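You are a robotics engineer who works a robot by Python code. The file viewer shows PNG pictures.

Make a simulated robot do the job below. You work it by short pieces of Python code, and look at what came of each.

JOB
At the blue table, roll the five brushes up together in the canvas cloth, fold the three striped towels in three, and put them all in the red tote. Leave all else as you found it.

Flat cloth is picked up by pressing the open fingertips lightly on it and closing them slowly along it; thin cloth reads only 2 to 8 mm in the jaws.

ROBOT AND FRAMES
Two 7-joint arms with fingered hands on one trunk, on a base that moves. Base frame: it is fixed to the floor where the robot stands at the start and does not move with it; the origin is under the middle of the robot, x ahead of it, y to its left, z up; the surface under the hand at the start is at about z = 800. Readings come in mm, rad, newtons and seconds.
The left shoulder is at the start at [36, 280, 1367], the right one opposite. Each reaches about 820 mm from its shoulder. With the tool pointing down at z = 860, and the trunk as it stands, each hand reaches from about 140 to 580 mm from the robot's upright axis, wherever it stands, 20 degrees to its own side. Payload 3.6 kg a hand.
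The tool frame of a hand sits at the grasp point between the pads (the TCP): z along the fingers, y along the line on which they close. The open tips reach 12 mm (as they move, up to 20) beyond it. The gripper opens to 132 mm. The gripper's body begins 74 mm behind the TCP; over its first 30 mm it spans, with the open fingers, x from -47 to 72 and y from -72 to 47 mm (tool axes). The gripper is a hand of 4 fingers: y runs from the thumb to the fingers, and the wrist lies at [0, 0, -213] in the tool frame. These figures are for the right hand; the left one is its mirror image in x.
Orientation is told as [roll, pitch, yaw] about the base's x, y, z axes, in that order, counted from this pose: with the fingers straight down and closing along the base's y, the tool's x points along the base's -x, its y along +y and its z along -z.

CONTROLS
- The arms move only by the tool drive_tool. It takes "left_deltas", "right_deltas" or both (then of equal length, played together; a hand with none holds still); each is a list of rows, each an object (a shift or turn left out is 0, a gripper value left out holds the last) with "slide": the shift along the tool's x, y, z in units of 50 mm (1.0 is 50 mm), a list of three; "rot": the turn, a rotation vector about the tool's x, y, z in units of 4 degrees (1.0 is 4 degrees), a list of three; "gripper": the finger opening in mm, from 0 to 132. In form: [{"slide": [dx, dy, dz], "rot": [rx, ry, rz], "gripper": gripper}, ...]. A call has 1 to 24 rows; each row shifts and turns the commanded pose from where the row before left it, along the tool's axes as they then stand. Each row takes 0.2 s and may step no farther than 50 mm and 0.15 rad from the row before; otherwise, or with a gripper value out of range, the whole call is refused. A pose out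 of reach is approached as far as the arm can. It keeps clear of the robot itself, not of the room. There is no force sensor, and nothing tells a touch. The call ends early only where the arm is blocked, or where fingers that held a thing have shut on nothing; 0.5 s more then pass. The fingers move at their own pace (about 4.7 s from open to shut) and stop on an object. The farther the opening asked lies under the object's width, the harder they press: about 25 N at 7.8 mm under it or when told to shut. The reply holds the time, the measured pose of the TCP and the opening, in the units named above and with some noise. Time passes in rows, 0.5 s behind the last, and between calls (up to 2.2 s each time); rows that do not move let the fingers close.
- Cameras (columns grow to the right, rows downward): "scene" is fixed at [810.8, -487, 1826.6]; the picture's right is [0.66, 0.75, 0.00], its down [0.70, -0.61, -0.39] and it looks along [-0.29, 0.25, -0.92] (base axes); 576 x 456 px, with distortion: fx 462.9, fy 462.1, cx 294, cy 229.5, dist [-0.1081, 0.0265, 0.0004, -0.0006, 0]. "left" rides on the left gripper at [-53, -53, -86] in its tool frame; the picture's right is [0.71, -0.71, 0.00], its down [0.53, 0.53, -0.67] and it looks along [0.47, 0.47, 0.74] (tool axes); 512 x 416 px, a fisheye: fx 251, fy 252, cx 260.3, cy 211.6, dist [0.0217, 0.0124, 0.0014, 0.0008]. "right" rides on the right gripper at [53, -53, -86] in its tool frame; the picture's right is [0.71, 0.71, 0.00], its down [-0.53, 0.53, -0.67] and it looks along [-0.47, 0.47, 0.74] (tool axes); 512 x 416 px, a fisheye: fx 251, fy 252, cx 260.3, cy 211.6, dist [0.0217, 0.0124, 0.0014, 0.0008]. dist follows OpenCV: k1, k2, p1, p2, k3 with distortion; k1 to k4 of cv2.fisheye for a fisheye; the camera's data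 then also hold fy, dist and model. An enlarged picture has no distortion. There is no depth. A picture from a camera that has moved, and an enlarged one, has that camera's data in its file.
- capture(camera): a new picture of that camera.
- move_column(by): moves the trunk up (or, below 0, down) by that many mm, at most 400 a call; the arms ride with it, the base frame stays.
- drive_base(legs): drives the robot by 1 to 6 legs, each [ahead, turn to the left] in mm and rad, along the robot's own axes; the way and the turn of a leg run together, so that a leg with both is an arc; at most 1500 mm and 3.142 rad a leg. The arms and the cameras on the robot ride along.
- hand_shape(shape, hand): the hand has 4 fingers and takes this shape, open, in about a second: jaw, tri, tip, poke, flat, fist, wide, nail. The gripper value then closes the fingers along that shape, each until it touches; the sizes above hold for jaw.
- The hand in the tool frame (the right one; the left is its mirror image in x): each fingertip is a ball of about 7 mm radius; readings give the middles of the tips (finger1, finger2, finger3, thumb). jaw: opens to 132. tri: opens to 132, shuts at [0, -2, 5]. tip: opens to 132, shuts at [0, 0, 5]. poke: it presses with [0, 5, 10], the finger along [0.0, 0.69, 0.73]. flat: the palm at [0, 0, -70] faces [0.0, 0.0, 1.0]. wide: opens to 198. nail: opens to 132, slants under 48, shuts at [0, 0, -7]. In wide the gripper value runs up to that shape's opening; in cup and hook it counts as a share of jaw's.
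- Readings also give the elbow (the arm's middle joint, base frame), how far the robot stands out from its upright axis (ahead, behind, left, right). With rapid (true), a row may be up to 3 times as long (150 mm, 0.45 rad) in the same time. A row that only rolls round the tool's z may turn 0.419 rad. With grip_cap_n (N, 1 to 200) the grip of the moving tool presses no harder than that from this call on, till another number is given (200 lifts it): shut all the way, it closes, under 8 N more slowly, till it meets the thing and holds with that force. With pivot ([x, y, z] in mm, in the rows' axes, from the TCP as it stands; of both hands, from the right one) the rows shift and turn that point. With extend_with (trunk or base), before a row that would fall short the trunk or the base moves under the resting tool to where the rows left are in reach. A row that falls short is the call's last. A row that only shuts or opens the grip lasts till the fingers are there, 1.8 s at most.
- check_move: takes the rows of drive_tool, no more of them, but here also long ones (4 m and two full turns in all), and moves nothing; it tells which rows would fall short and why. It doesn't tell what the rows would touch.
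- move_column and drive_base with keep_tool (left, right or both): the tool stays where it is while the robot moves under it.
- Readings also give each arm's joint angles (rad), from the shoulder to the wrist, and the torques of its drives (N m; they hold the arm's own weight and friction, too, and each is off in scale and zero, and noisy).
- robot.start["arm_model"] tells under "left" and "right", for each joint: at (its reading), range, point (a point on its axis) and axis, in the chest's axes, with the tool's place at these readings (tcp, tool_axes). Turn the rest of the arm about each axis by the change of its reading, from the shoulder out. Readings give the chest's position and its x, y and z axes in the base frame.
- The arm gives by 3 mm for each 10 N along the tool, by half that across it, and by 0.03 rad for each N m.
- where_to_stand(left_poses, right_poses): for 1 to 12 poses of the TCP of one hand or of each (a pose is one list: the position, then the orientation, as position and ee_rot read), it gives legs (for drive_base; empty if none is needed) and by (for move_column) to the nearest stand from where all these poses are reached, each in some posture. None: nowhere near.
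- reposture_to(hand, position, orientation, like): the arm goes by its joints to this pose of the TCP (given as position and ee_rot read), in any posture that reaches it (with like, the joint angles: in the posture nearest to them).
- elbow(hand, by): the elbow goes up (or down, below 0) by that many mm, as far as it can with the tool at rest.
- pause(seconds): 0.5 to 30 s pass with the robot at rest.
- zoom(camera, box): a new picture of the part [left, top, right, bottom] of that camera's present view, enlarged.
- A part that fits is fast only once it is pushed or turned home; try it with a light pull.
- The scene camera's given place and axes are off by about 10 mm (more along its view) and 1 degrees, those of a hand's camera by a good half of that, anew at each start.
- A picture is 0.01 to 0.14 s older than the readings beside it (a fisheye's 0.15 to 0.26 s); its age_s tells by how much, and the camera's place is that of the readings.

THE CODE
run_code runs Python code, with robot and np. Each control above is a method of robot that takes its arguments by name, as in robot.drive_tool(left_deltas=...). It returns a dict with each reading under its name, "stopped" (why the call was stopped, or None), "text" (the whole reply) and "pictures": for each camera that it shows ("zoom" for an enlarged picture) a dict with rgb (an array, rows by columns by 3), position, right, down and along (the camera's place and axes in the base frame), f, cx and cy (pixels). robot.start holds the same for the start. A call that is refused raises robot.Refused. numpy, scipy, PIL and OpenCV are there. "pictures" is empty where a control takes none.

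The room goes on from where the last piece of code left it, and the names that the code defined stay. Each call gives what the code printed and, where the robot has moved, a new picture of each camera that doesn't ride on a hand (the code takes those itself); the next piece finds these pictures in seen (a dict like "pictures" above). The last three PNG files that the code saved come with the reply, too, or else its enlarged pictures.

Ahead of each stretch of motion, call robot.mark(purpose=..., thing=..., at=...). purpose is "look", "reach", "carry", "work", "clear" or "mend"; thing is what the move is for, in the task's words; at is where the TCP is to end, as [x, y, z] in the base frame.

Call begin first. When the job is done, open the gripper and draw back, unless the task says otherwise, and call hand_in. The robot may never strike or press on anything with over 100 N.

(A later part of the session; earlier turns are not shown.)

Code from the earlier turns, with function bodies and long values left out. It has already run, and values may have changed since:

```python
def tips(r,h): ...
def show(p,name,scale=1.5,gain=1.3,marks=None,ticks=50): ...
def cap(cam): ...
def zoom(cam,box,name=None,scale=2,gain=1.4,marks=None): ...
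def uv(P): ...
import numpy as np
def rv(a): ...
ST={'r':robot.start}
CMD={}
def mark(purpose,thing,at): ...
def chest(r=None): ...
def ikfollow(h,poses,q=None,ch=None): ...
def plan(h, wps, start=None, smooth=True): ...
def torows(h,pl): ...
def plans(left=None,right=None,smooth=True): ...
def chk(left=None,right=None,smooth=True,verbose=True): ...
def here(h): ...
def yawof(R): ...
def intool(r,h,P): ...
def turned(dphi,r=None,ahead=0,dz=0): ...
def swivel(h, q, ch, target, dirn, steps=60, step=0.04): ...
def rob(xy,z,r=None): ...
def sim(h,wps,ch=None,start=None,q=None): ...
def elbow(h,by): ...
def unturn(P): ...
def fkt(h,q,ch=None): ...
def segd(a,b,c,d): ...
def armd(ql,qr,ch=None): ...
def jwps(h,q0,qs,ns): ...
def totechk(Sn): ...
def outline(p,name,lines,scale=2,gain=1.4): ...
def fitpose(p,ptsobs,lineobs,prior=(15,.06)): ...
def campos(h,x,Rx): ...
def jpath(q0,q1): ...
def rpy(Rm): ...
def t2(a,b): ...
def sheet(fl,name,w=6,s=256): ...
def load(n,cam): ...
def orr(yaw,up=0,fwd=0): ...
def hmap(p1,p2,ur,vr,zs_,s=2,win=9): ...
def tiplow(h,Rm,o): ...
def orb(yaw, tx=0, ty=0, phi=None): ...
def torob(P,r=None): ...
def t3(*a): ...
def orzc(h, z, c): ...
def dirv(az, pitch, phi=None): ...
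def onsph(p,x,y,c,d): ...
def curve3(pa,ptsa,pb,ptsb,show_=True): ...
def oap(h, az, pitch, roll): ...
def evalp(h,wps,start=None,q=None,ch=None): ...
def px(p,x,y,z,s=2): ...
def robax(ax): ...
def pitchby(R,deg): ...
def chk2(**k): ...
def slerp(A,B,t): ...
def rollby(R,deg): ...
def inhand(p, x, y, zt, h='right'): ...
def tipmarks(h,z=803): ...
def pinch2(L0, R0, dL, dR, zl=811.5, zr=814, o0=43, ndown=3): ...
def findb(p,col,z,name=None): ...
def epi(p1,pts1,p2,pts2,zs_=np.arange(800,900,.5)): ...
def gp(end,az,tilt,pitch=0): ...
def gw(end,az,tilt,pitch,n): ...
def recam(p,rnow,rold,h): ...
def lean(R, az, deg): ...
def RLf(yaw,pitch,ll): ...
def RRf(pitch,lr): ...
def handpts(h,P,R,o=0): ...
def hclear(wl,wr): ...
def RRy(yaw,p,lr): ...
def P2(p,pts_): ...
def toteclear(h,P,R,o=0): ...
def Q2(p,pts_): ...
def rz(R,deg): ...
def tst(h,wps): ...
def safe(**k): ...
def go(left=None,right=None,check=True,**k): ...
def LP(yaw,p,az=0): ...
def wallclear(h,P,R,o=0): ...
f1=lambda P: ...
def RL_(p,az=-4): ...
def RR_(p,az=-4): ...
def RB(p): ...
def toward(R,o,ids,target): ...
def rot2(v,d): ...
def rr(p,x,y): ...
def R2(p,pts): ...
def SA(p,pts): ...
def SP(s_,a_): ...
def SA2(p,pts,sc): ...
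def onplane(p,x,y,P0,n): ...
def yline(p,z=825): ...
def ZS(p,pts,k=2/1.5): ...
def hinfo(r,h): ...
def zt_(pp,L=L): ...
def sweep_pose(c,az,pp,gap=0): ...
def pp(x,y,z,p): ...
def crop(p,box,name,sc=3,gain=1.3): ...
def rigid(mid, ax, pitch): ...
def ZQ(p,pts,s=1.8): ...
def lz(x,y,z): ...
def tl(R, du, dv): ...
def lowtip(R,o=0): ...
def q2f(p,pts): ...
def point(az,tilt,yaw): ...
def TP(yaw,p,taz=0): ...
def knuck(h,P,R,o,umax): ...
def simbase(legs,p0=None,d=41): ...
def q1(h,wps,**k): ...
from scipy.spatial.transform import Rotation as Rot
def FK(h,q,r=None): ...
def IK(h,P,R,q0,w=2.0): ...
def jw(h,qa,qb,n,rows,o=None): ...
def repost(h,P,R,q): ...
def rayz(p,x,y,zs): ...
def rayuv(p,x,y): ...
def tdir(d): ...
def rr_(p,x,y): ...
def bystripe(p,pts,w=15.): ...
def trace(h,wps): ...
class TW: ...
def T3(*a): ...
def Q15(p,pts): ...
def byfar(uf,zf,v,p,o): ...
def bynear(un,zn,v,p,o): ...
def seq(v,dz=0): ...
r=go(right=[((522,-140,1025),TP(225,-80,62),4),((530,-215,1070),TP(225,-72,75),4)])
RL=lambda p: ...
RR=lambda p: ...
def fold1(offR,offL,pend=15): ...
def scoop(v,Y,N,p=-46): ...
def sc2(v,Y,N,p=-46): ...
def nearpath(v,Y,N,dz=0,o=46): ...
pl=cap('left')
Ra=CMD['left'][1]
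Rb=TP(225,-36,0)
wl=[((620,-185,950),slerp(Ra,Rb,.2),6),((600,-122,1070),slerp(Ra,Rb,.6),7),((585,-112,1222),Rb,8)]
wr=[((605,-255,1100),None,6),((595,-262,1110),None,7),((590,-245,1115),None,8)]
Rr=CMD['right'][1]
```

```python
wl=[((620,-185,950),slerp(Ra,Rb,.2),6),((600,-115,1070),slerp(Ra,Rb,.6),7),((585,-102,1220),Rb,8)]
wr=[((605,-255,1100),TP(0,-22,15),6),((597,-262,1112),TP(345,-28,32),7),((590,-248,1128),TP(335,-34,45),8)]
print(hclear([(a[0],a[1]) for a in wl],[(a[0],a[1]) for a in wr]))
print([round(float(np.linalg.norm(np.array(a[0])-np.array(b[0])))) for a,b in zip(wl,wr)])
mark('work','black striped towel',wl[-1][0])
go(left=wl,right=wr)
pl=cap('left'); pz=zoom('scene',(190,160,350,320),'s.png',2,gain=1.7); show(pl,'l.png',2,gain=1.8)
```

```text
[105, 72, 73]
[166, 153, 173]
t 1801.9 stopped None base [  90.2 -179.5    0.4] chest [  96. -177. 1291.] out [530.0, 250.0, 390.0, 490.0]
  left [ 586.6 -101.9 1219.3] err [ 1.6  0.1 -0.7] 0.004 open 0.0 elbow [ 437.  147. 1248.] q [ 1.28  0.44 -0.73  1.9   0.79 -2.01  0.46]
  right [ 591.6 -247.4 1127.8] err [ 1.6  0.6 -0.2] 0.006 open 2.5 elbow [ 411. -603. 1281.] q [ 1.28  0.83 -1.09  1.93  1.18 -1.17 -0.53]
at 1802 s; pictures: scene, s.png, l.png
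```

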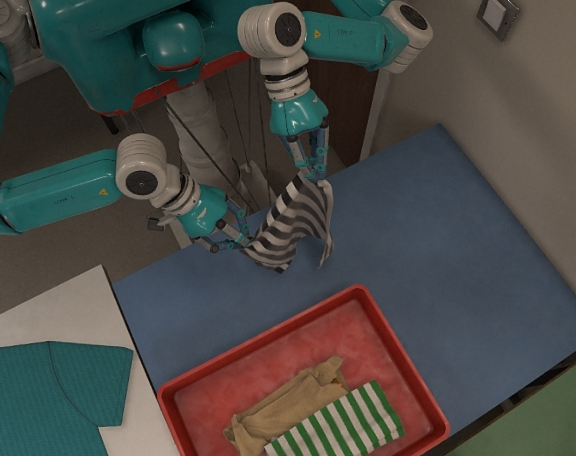

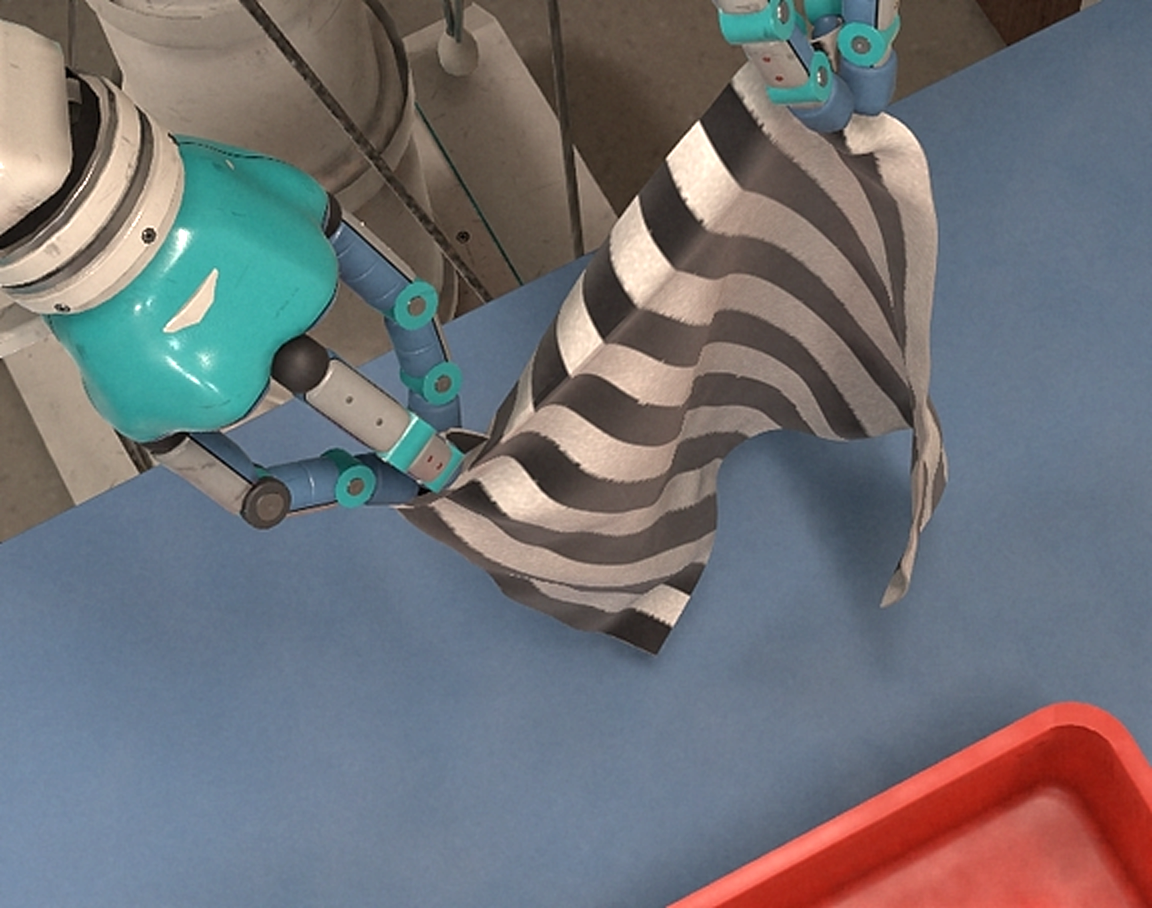

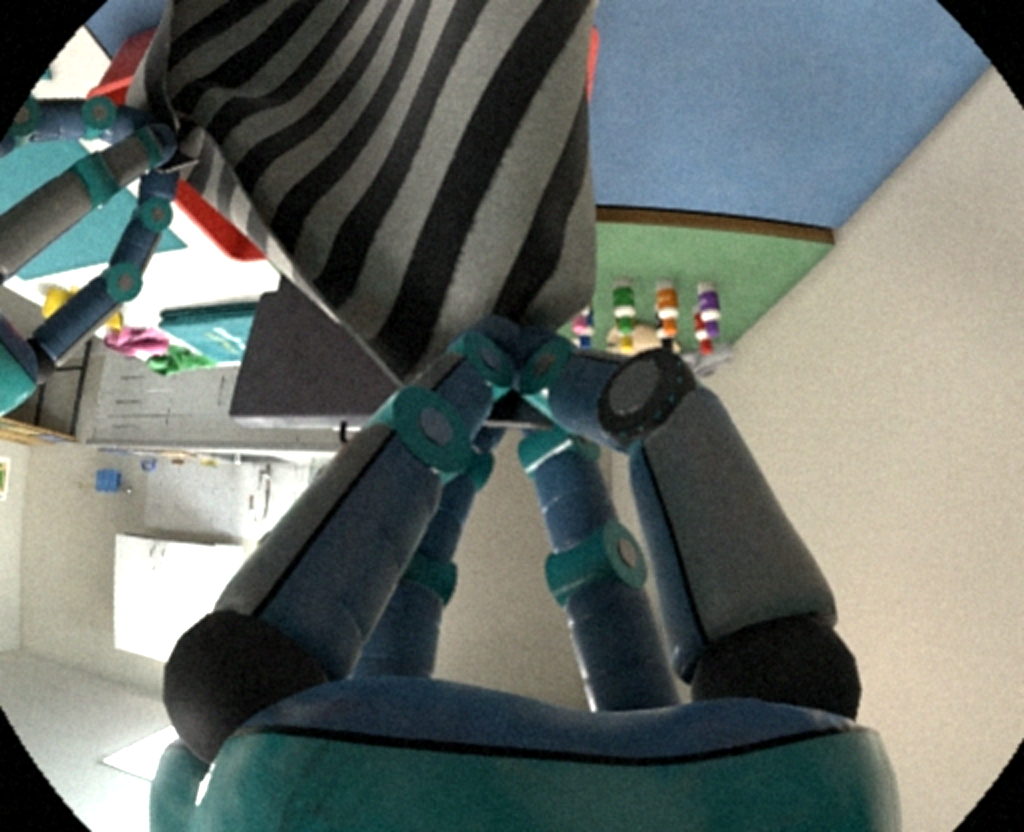

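```python
Ra=CMD['right'][1]; Rr1=TP(225,-68,60)
print(np.degrees(Rot.from_matrix(Ra.T@Rr1).magnitude()))
wr=[(None,None,1,36),((560,-280,1135),slerp(Ra,Rr1,.35),6),((505,-305,1095),Rr1,11)]
trace('right',wr[1:])
mark('clear','black striped towel',wr[-1][0])
go(right=wr)
```

```text
104.66057517558838
right (560, -280, 1135) q [ 1.04  1.   -0.9   2.05  1.36 -0.99 -0.17] elb [ 363. -664. 1248.]
right (505, -305, 1095) q [ 0.38  1.03 -0.62  2.27  1.09 -0.54  0.76] elb [ 238. -710. 1144.]
vmax -615 err 0.0
t 1807.3 stopped None base [  90.2 -179.5    0.4] chest [  95. -177. 1293.] out [510.0, 250.0, 390.0, 610.0]
  left [ 586.4 -102.4 1219.8] err [ 1.4 -0.4 -0.2] 0.004 open 0.0 elbow [ 437.  147. 1249.] q [ 1.28  0.44 -0.73  1.9   0.79 -2.01  0.46]
  right [ 506.8 -305.1 1095.1] err [ 1.8 -0.1  0.1] 0.005 open 37.3 elbow [ 238. -709. 1146.] q [ 0.38  1.03 -0.62  2.26  1.1  -0.54  0.75]
at 1807 s; pictures: scene
```

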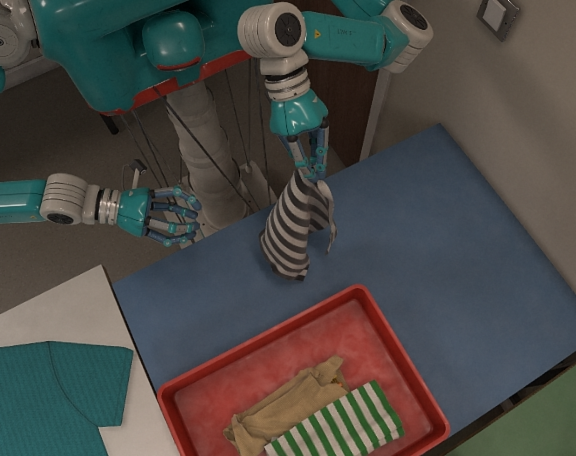

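```python
pr=cap('right'); pz=zoom('scene',(240,150,400,310),'s.png',2,gain=1.7); show(pr,'r.png',2,gain=1.8); pl=cap('left'); show(pl,'l.png',2,gain=1.8)
```

```text
at 1810 s; pictures: s.png, r.png, l.png
```

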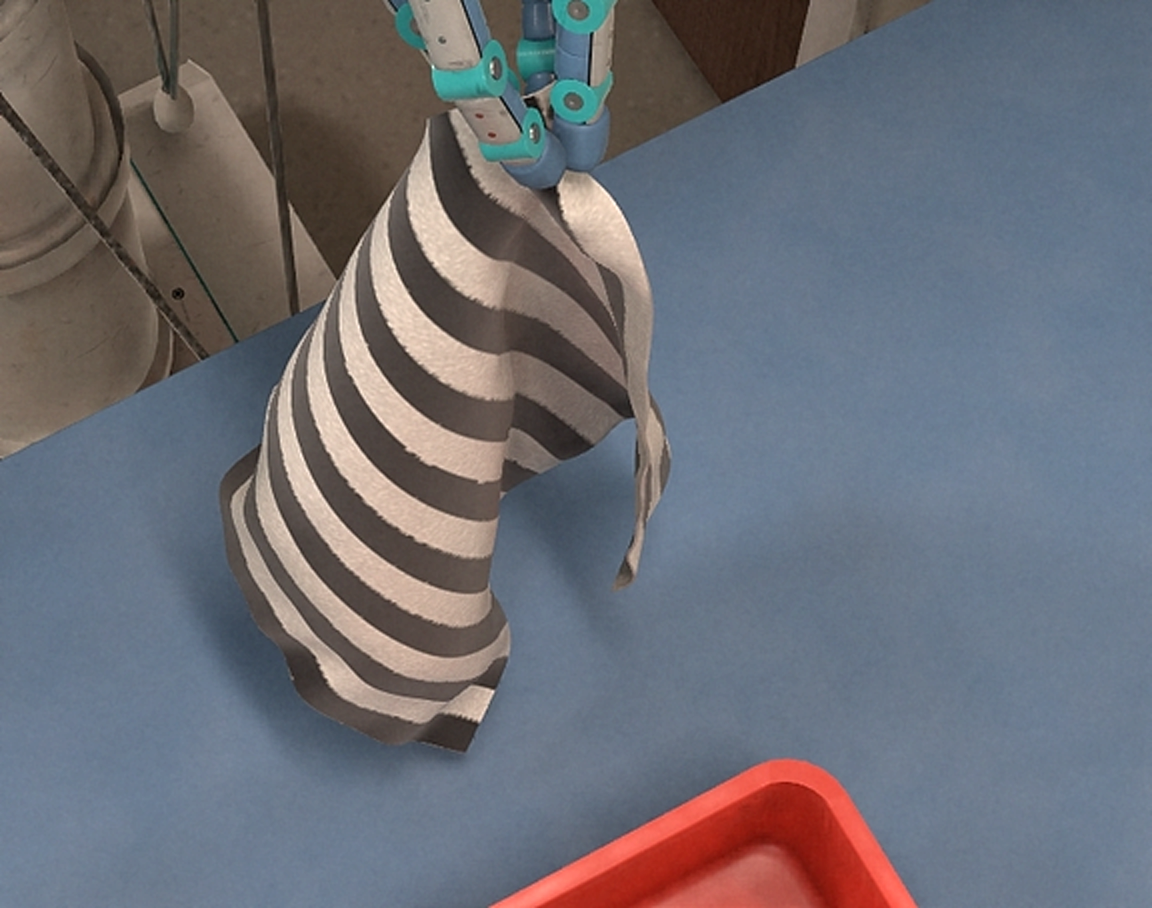

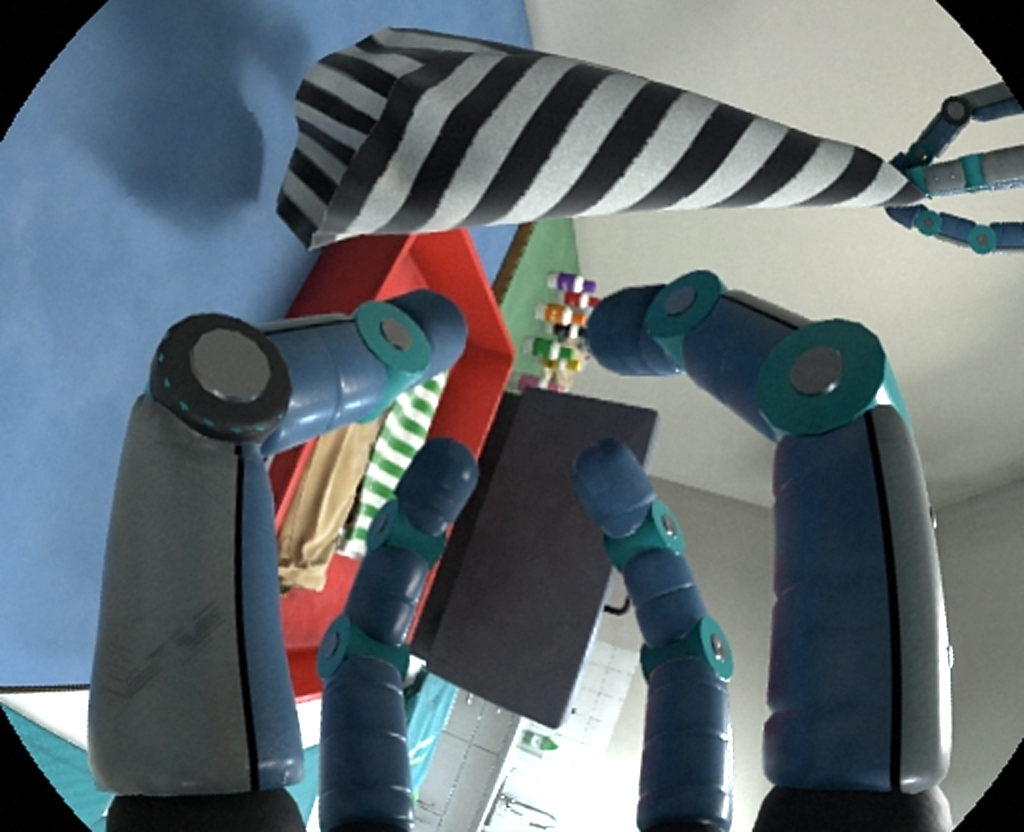

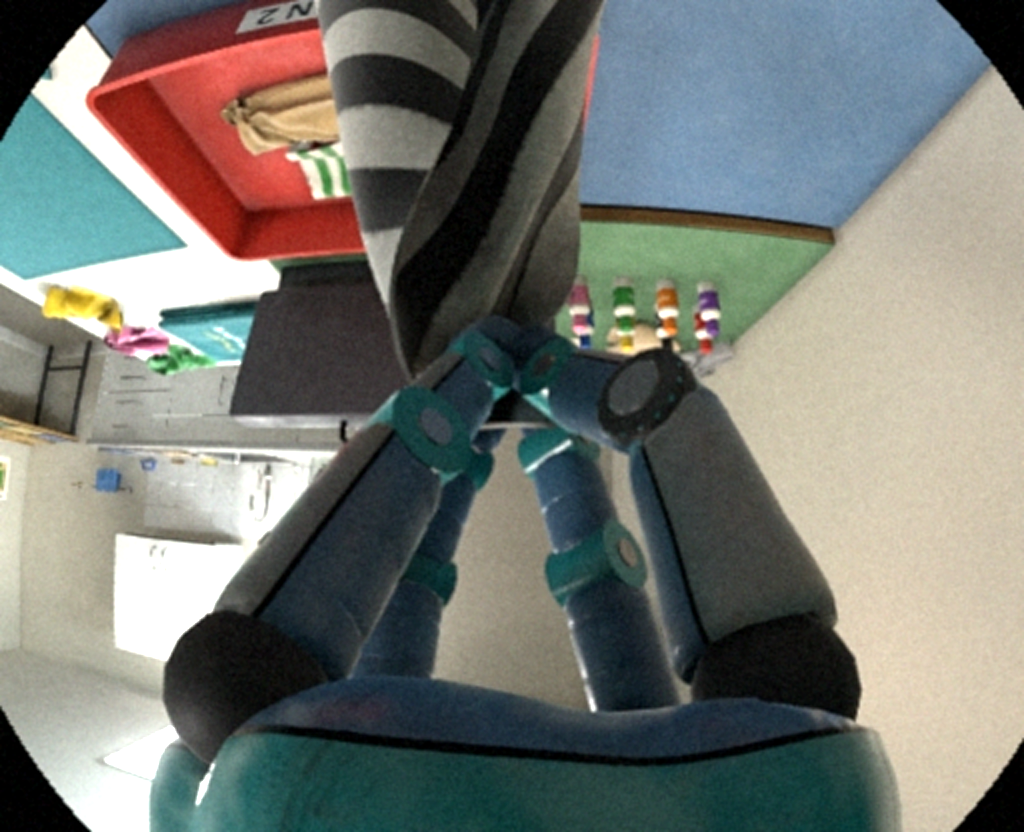

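```python
b=zoom('right',(130,0,330,130),'r.png',2,gain=1.8); a=zoom('left',(150,0,320,190),'l.png',2,gain=2.2); pz=zoom('scene',(245,190,345,290),'s.png',2,gain=1.8)
```

```text
at 1811 s; pictures: r.png, l.png, s.png
```

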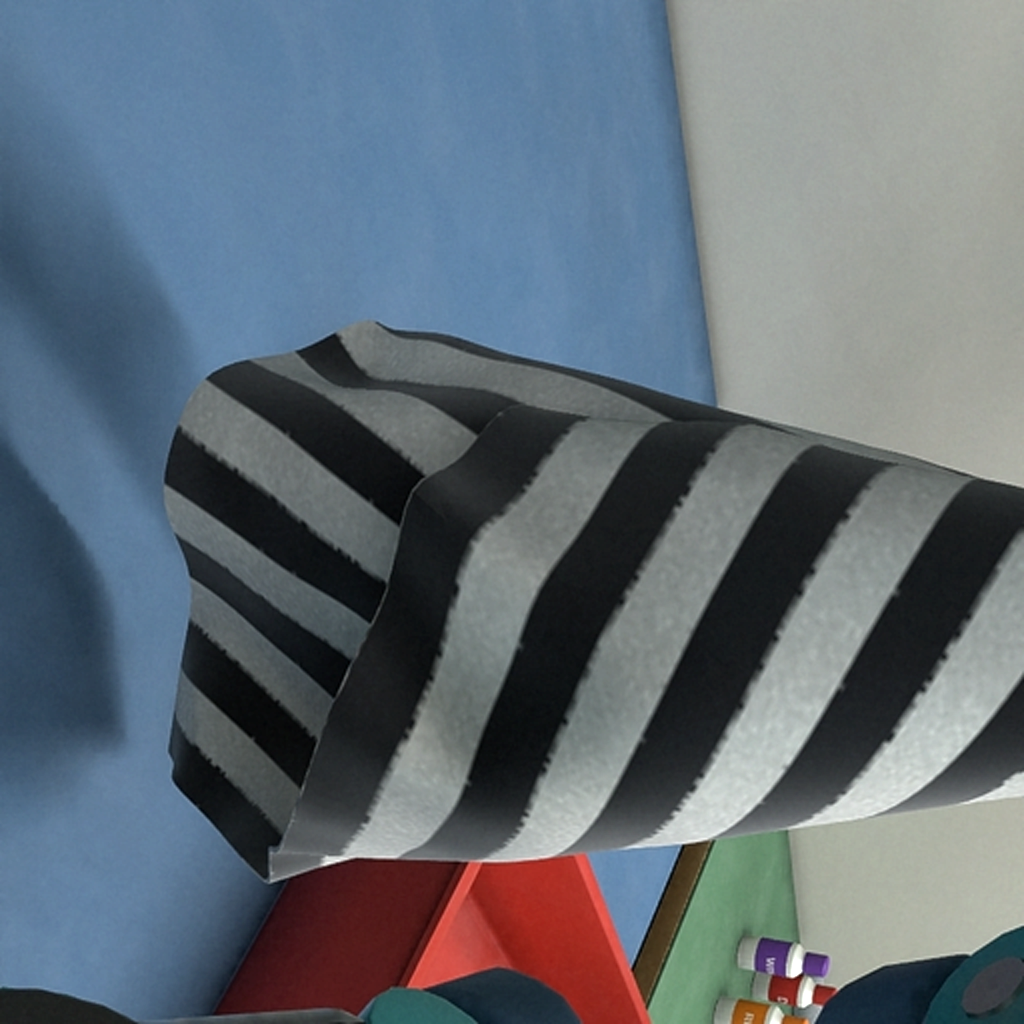

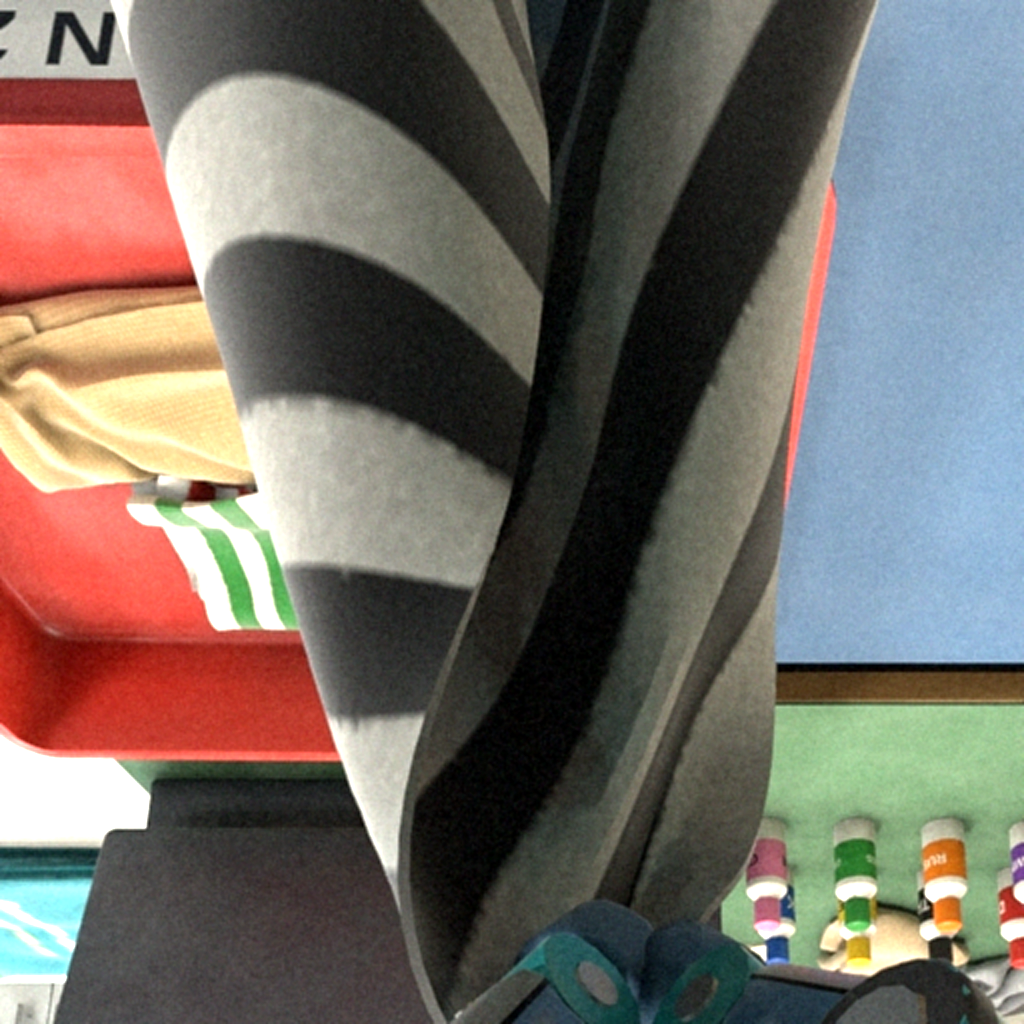

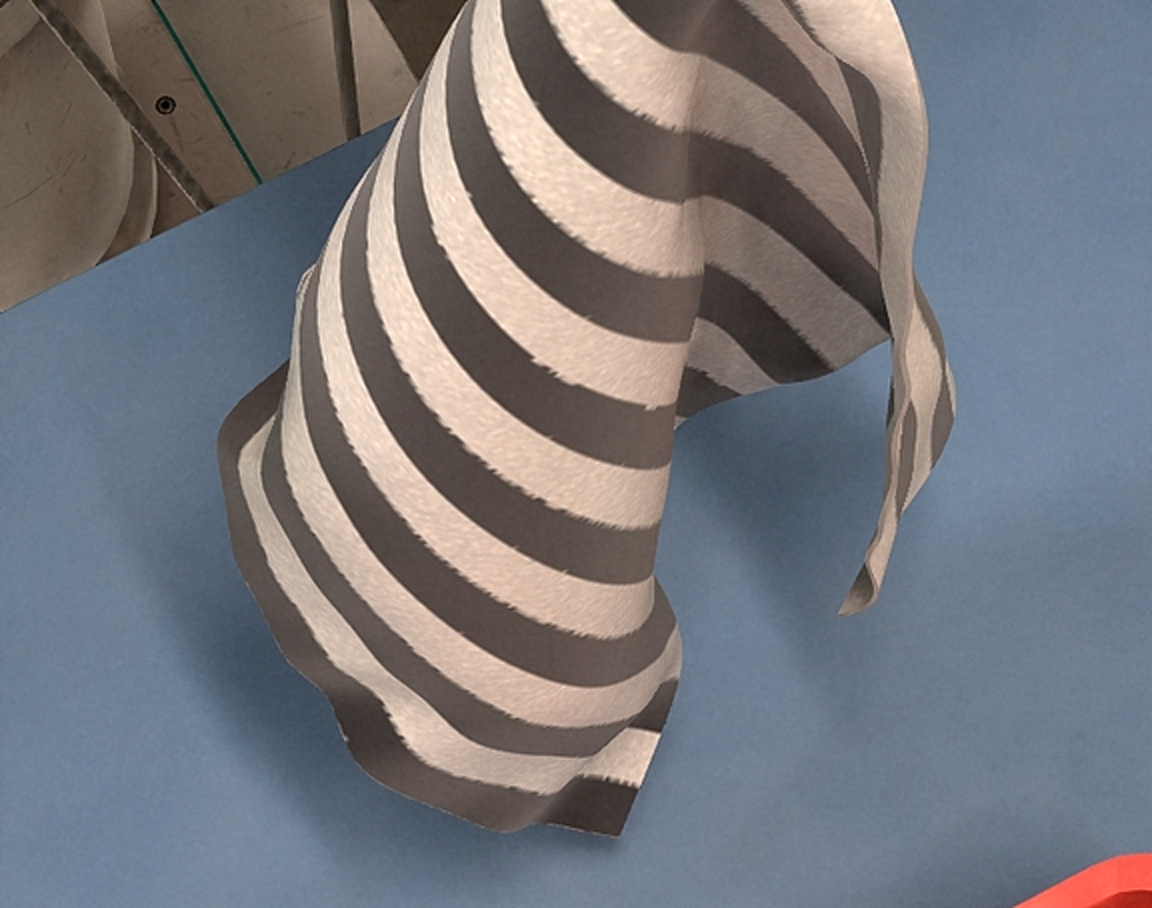

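```python
import inspect
ps=cap('scene'); pr=cap('right'); pl=cap('left')
show(ps,'s.png',2); show(pr,'r.png',2); show(pl,'l.png',2)
print(CMD['left'],CMD['right'])
```

```text
[array([ 549.45 , -225.241, 1220.   ]), array([[ 0.711,  0.407,  0.574],
       [ 0.568, -0.813, -0.126],
       [ 0.416,  0.416, -0.809]])] [array([ 427.725, -406.326, 1095.   ]), array([[-0.344,  0.701,  0.625],
       [ 0.672, -0.281,  0.685],
       [ 0.656,  0.656, -0.375]])]
at 1811 s; pictures: s.png, r.png, l.png
```

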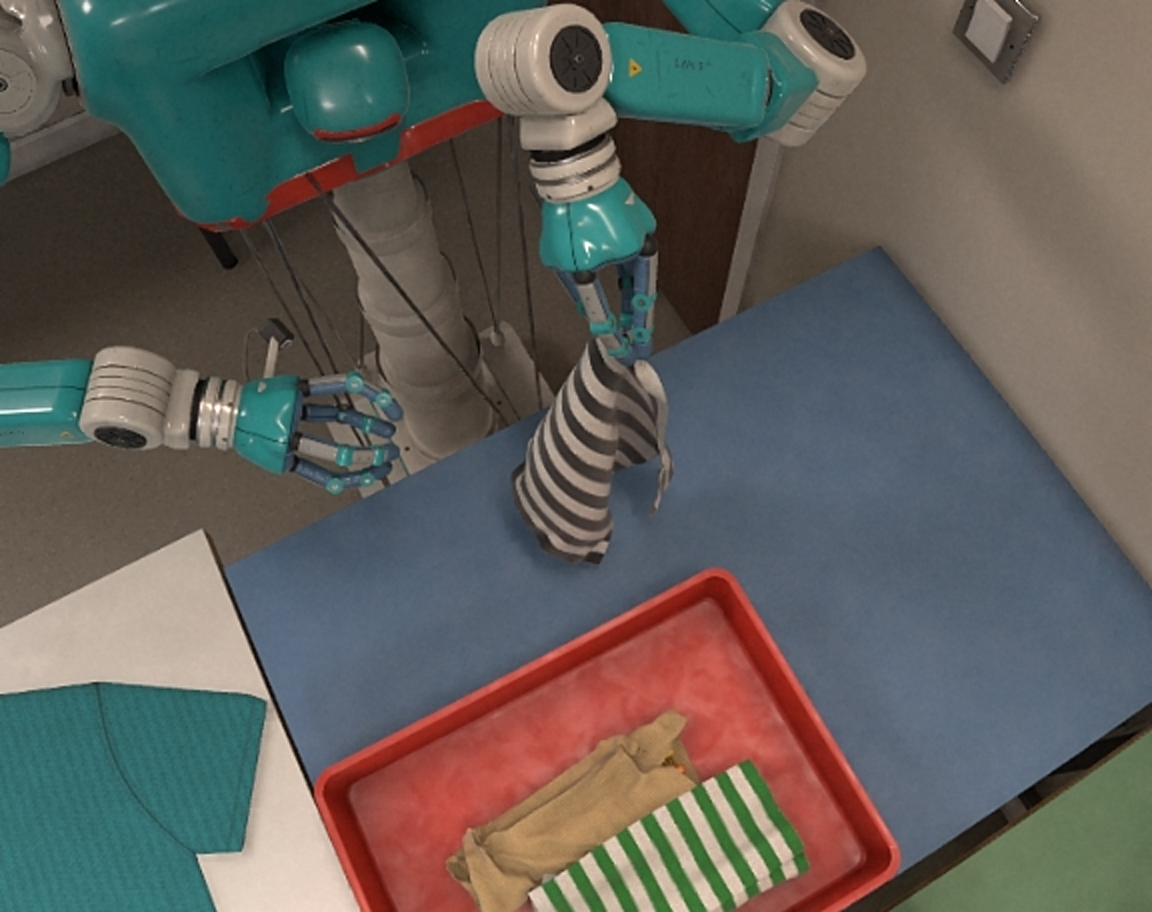

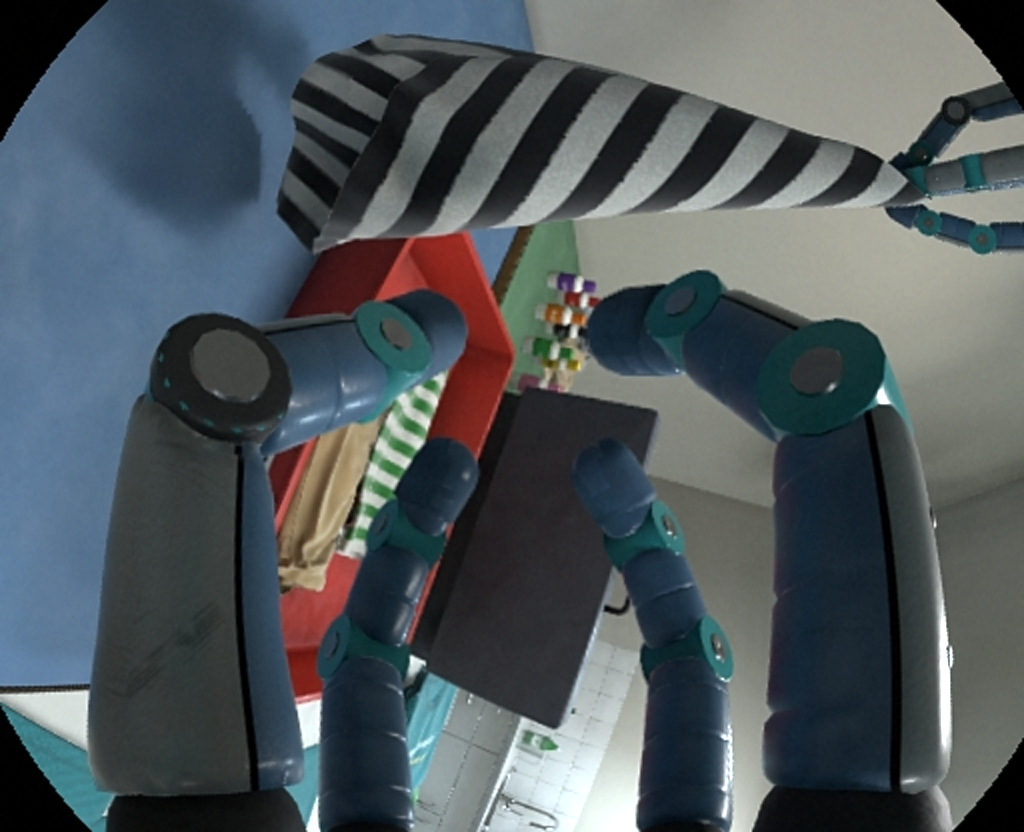

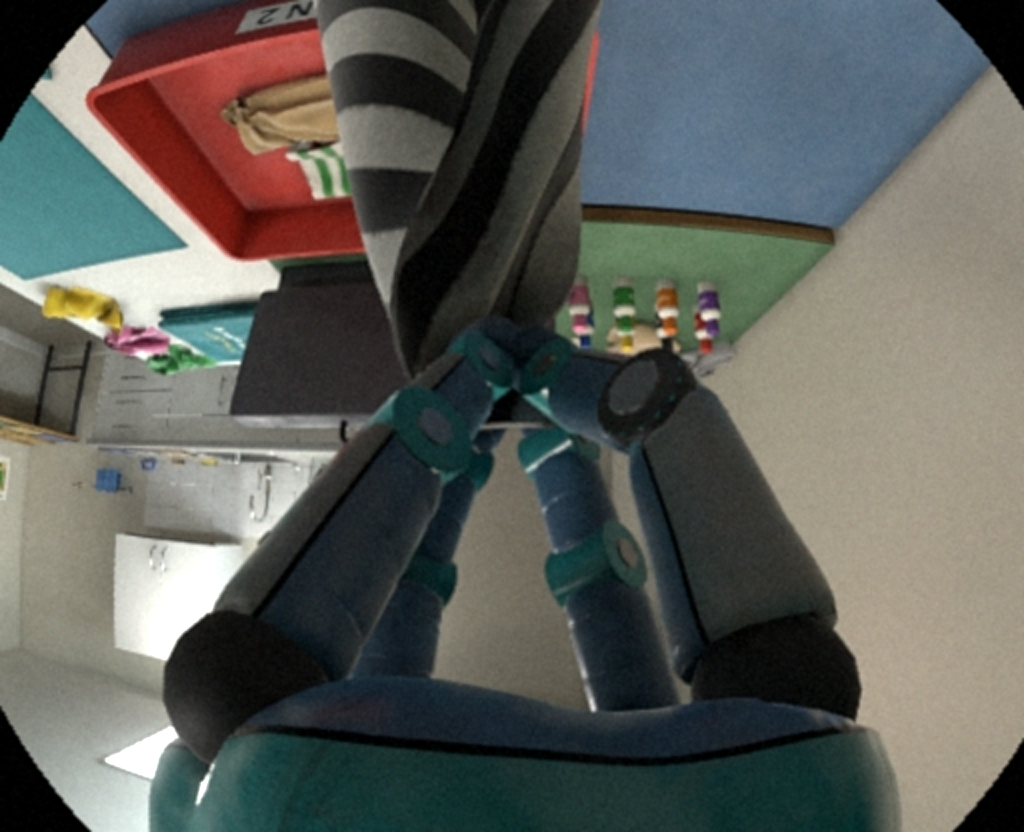

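```python
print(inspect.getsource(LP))
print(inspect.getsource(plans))
r=ST['r']; 
print(r['text'][:1500])
for yaw,az in ((360,0),(370,0),(355,15),(345,25)):
    wps=[((585,-102,1220),TP(225+(yaw-225)*k/4,-36,az*k/4),5) for k in (1,2,3,4)]
    try: trace('left',wps[:]);
    except Exception as e: print(e)
```

```text
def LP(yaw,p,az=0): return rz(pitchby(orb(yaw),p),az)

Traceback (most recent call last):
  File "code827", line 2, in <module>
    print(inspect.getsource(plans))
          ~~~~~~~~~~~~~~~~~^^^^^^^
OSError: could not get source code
at 1811 s; pictures: none, as the robot has not moved
```

```python
z1=zoom('scene',(230,150,370,290),'z1.png',2,1.5)
z2=zoom('right',(120,0,300,146),'z2.png',2,1.5)
z3=zoom('left',(140,0,320,146),'z3.png',2,2.0)
```

```text
at 1811 s; pictures: z1.png, z2.png, z3.png
```

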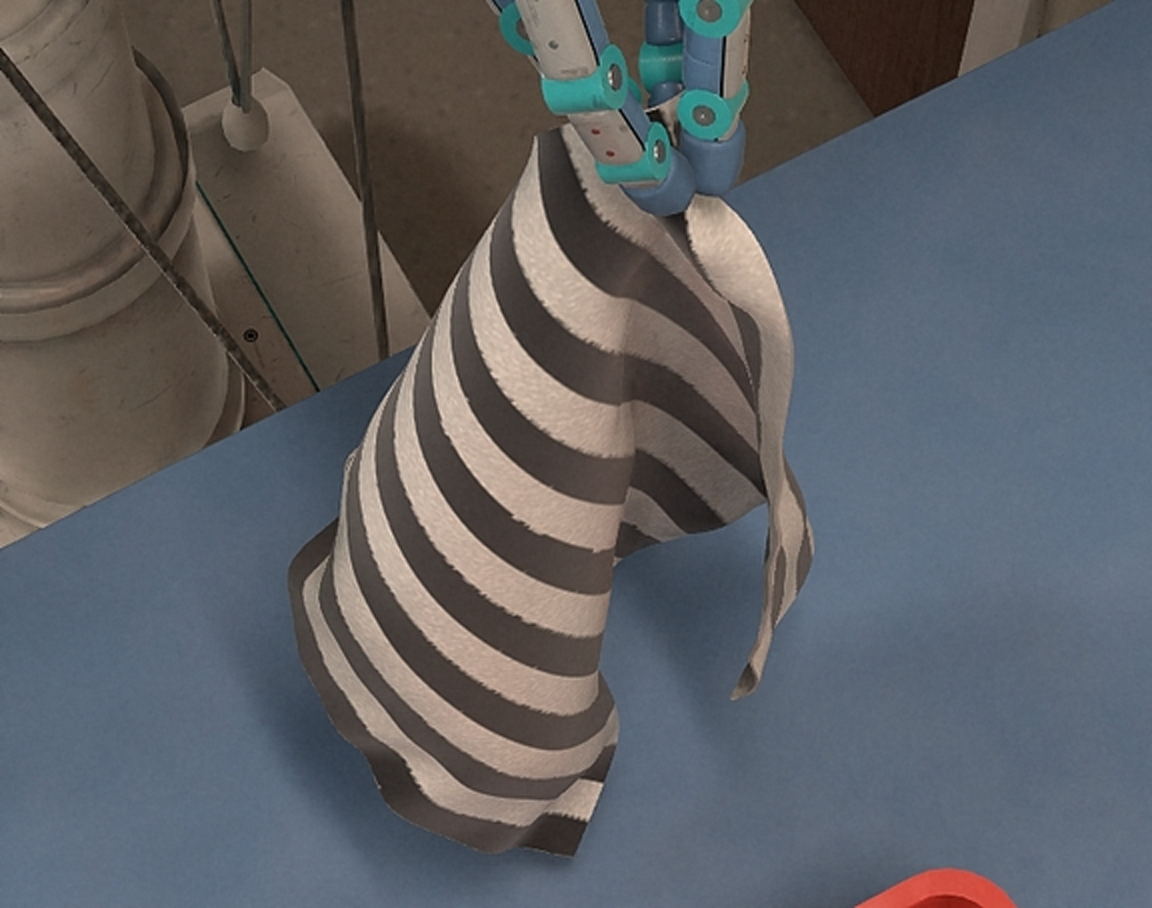

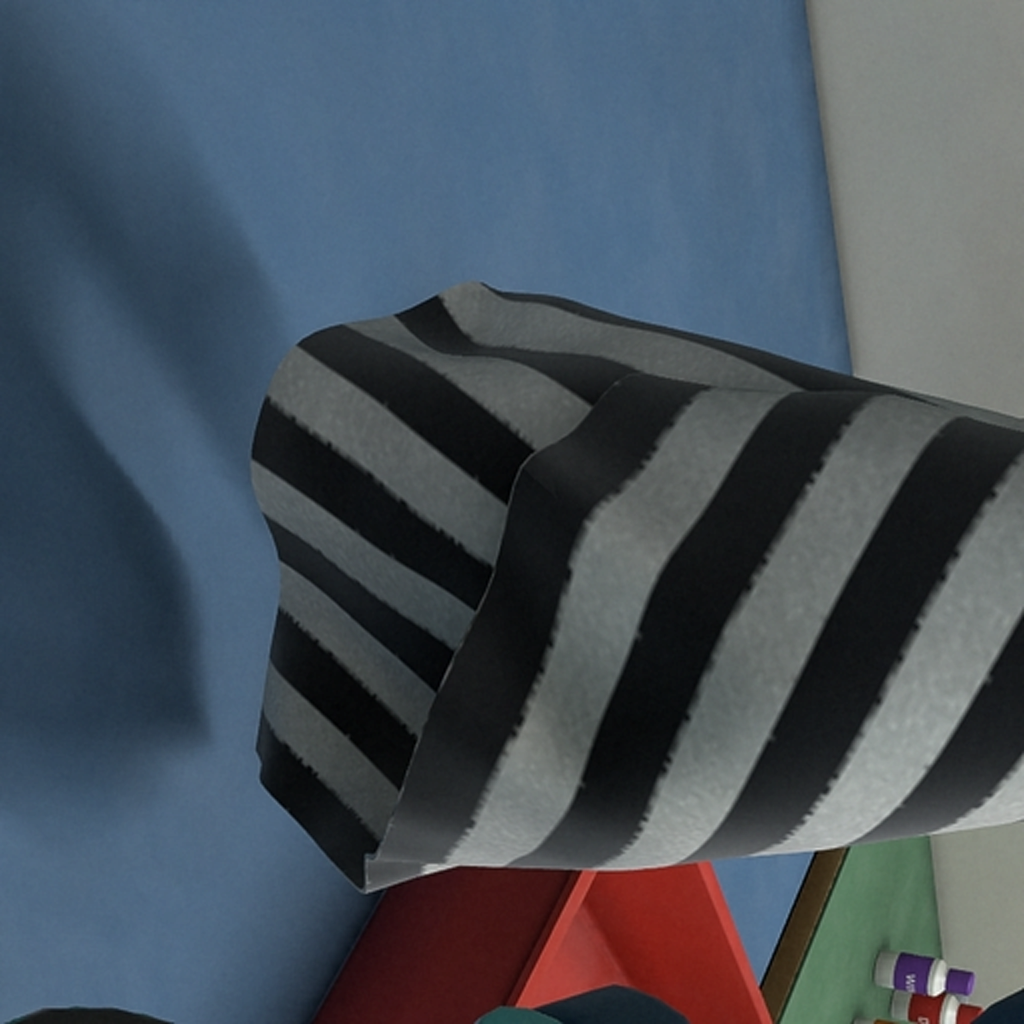

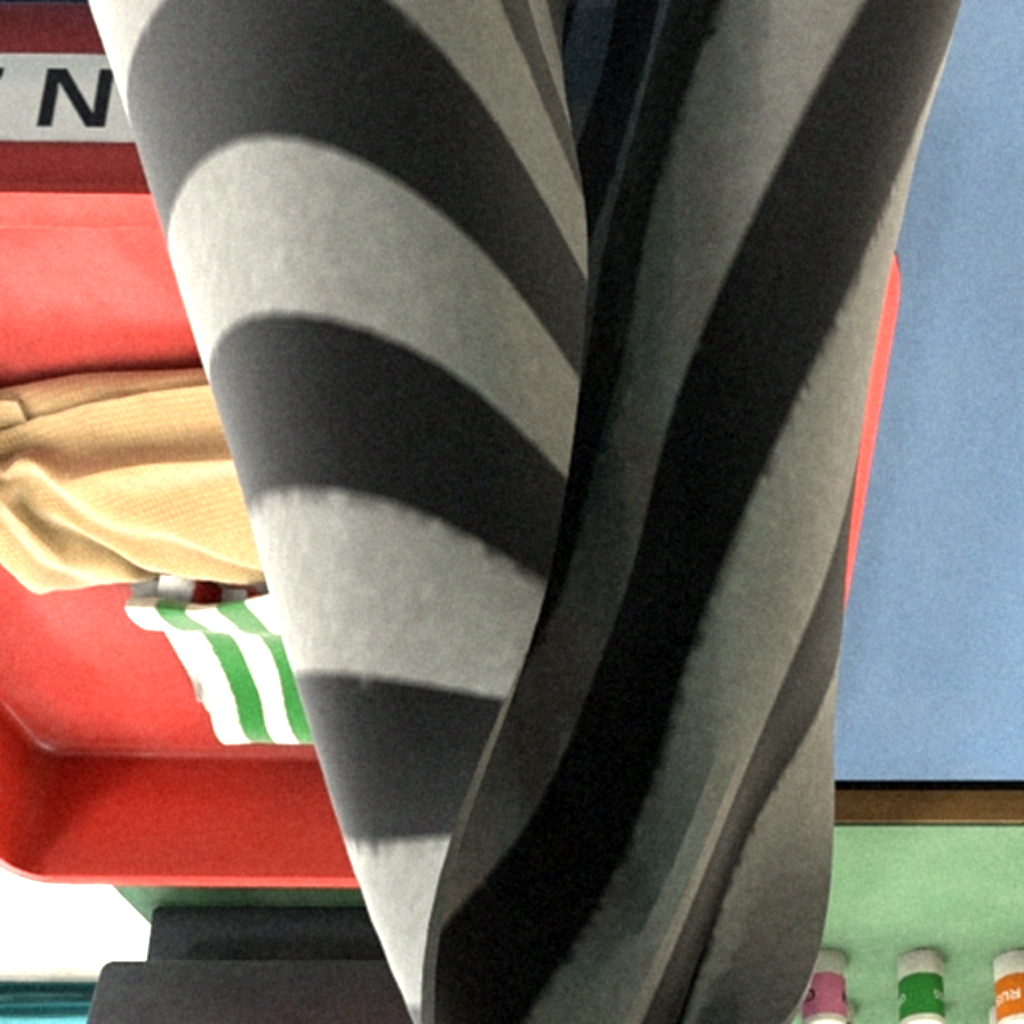

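```python
for yaw,az in ((365,0),(355,20),(45,0),(60,-15)):
    wps=[((585,-102,1220),TP(225+(yaw-225)*k/4,-36,az*k/4),7) for k in (1,2,3,4)]
    try: trace('left',wps[:]);
    except Exception as e: print(e)
print(ST['r']['text'][:1200])
```

```text
left (585, -102, 1220) q [ 1.28  0.44 -0.73  1.91  0.78 -2.01  1.08] elb [ 436.  147. 1247.]
left (585, -102, 1220) q [ 1.28  0.44 -0.73  1.91  0.78 -2.01  1.69] elb [ 436.  148. 1247.]
left (585, -102, 1220) q [ 1.28  0.44 -0.73  1.91  0.78 -2.01  2.3 ] elb [ 436.  148. 1247.]
left (585, -102, 1220) q [ 1.28  0.44 -0.73  1.91  0.78 -2.01  2.91] elb [ 436.  147. 1247.]
vmax 148 err 0.1
left (585, -102, 1220) q [ 1.33  0.46 -0.8   1.88  0.82 -2.01  1.16] elb [ 439.  146. 1265.]
left (585, -102, 1220) q [ 1.39  0.47 -0.87  1.86  0.87 -2.01  1.84] elb [ 442.  143. 1282.]
left (585, -102, 1220) q [ 1.44  0.47 -0.93  1.82  0.91 -2.01  2.52] elb [ 443.  139. 1299.]
left (585, -102, 1220) q [ 1.41  0.4  -0.87  1.78  0.83 -2.01  3.  ] elb [ 444.  121. 1282.]
vmax 147 err 21.9
left (585, -102, 1220) q [ 1.38  0.55 -0.88  1.91  0.93 -1.88 -0.2 ] elb [ 438.  167. 1288.]
left (585, -102, 1220) q [ 1.48  0.62 -1.01  1.92  1.03 -1.77 -0.91] elb [ 436.  178. 1323.]
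left (585, -102, 1220) q [ 1.58  0.68 -1.12  1.92  1.1  -1.67 -1.64] elb [ 432.  183. 1354.]
left (585, -102, 1220) q [ 1.66  0.71 -1.23  1.92  1.16 -1.58 -2.38] elb [ 427.  185. 1380.]
vmax 185 err 0.0
left (585, -102, 1220) q [ 1.36  0.56 -0.85  1.93  0.93 -1.86 -0.21] elb [ 436.  173. 1283.]
left (585, -102, 1220) q [ 1.44  0.66 -0.96  1.95  1.03 -1.71 -0.91] elb [ 432.  191. 1314.]
left (585, -102, 1220) q [ 1.51  0.73 -1.06  1.96  1.11 -1.58 -1.65] elb [ 427.  205. 1341.]
left (585, -102, 1220) q [ 1.58  0.79 -1.15  1.97  1.17 -1.46 -2.4 ] elb [ 420.  215. 1363.]
vmax 215 err 0.0
time: 1807.3
left_position: [550.7, -225.9, 1219.8]
left_ee_rot: [0.475, 0.426, -2.47]
left_opening: 0.0
left_shape: jaw
left_fingertips: [[-5.6, 0.3, 9.5], [0.8, 8.7, 8.2], [6.7, 0.6, 9.6], [0.2, -5.3, 6.1]]
left_joint angles: [1.279, 0.442, -0.73, 1.904, 0.787, -2.007, 0.463]
left_joint torques: [12.5, 3.17, 5.52, 1.0, -0.48, -0.03, 0.04]
left_elbow: [458.2, 49.9, 1248.9]
right_position: [429.5, -406.8, 1095.1]
right_ee_rot: [1.056, 0.714, -1.092]
right_opening: 37.3
right_shape: jaw
right_fingertips: [[25.1, 0.0, 4.7], [-0.5, 24.4, 4.9], [-24.9, -0.1, 4.7], [0.3, -25.3, 5.4]]
right_joint angles: [0.384, 1.03, -0.623, 2.264, 1.101, -0.536, 0.749]
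right_joint torques: [7.19, 5.03, 5.77, 2.46, 0.03, 0.68, 0.11]
right_elbow: [80.3, -743.7, 1146.0]
right joints allow a turn about the tool's z of: [2.967, -6.283]
trunk travel left (down, up): [-569.0, 106.0]
robot x, y, heading: [49.5, -194.7, -0.21]
stands out: [510.0, 250.0, 390.0, 610.0]
chest position: [55.2, -193.6, 1292.9]
chest axes: [[0.9781, -0.2082, -0.0037], [0.2082, 0.9781, 0.0], [0.0036, -0.0007, 1.0]]
at 1811 s; pictures: none, as the robot has not moved
```

```python
mark('work','black striped towel',(585,-102,1220))
wps=[((585,-102,1220),TP(225-40*k,-36,0),6) for k in (1,2,3,4)]
r=go(left=wps,smooth=False)
robot.pause(seconds=1.0)
ps=cap('scene'); pr=cap('right'); pl=cap('left')
z1=zoom('scene',(230,150,370,290),'z1.png',2,1.5)
show(pr,'r.png',2); show(pl,'l.png',2)
print(r['left_opening'])
```

```text
t 1816.7 stopped None base [  90.2 -179.5    0.4] chest [  95. -177. 1294.] out [510.0, 250.0, 410.0, 610.0]
  left [ 586.2 -102.4 1219.9] err [ 1.2 -0.4 -0.1] 0.007 open 0.0 elbow [ 422.  185. 1399.] q [ 1.73  0.73 -1.3   1.92  1.21 -1.52 -2.01]
  right [ 506.6 -305.1 1094.9] err [ 1.6 -0.1 -0.1] 0.004 open 37.3 elbow [ 238. -709. 1146.] q [ 0.38  1.03 -0.62  2.26  1.1  -0.53  0.74]
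0.0
at 1818 s; pictures: scene, z1.png, r.png, l.png
```

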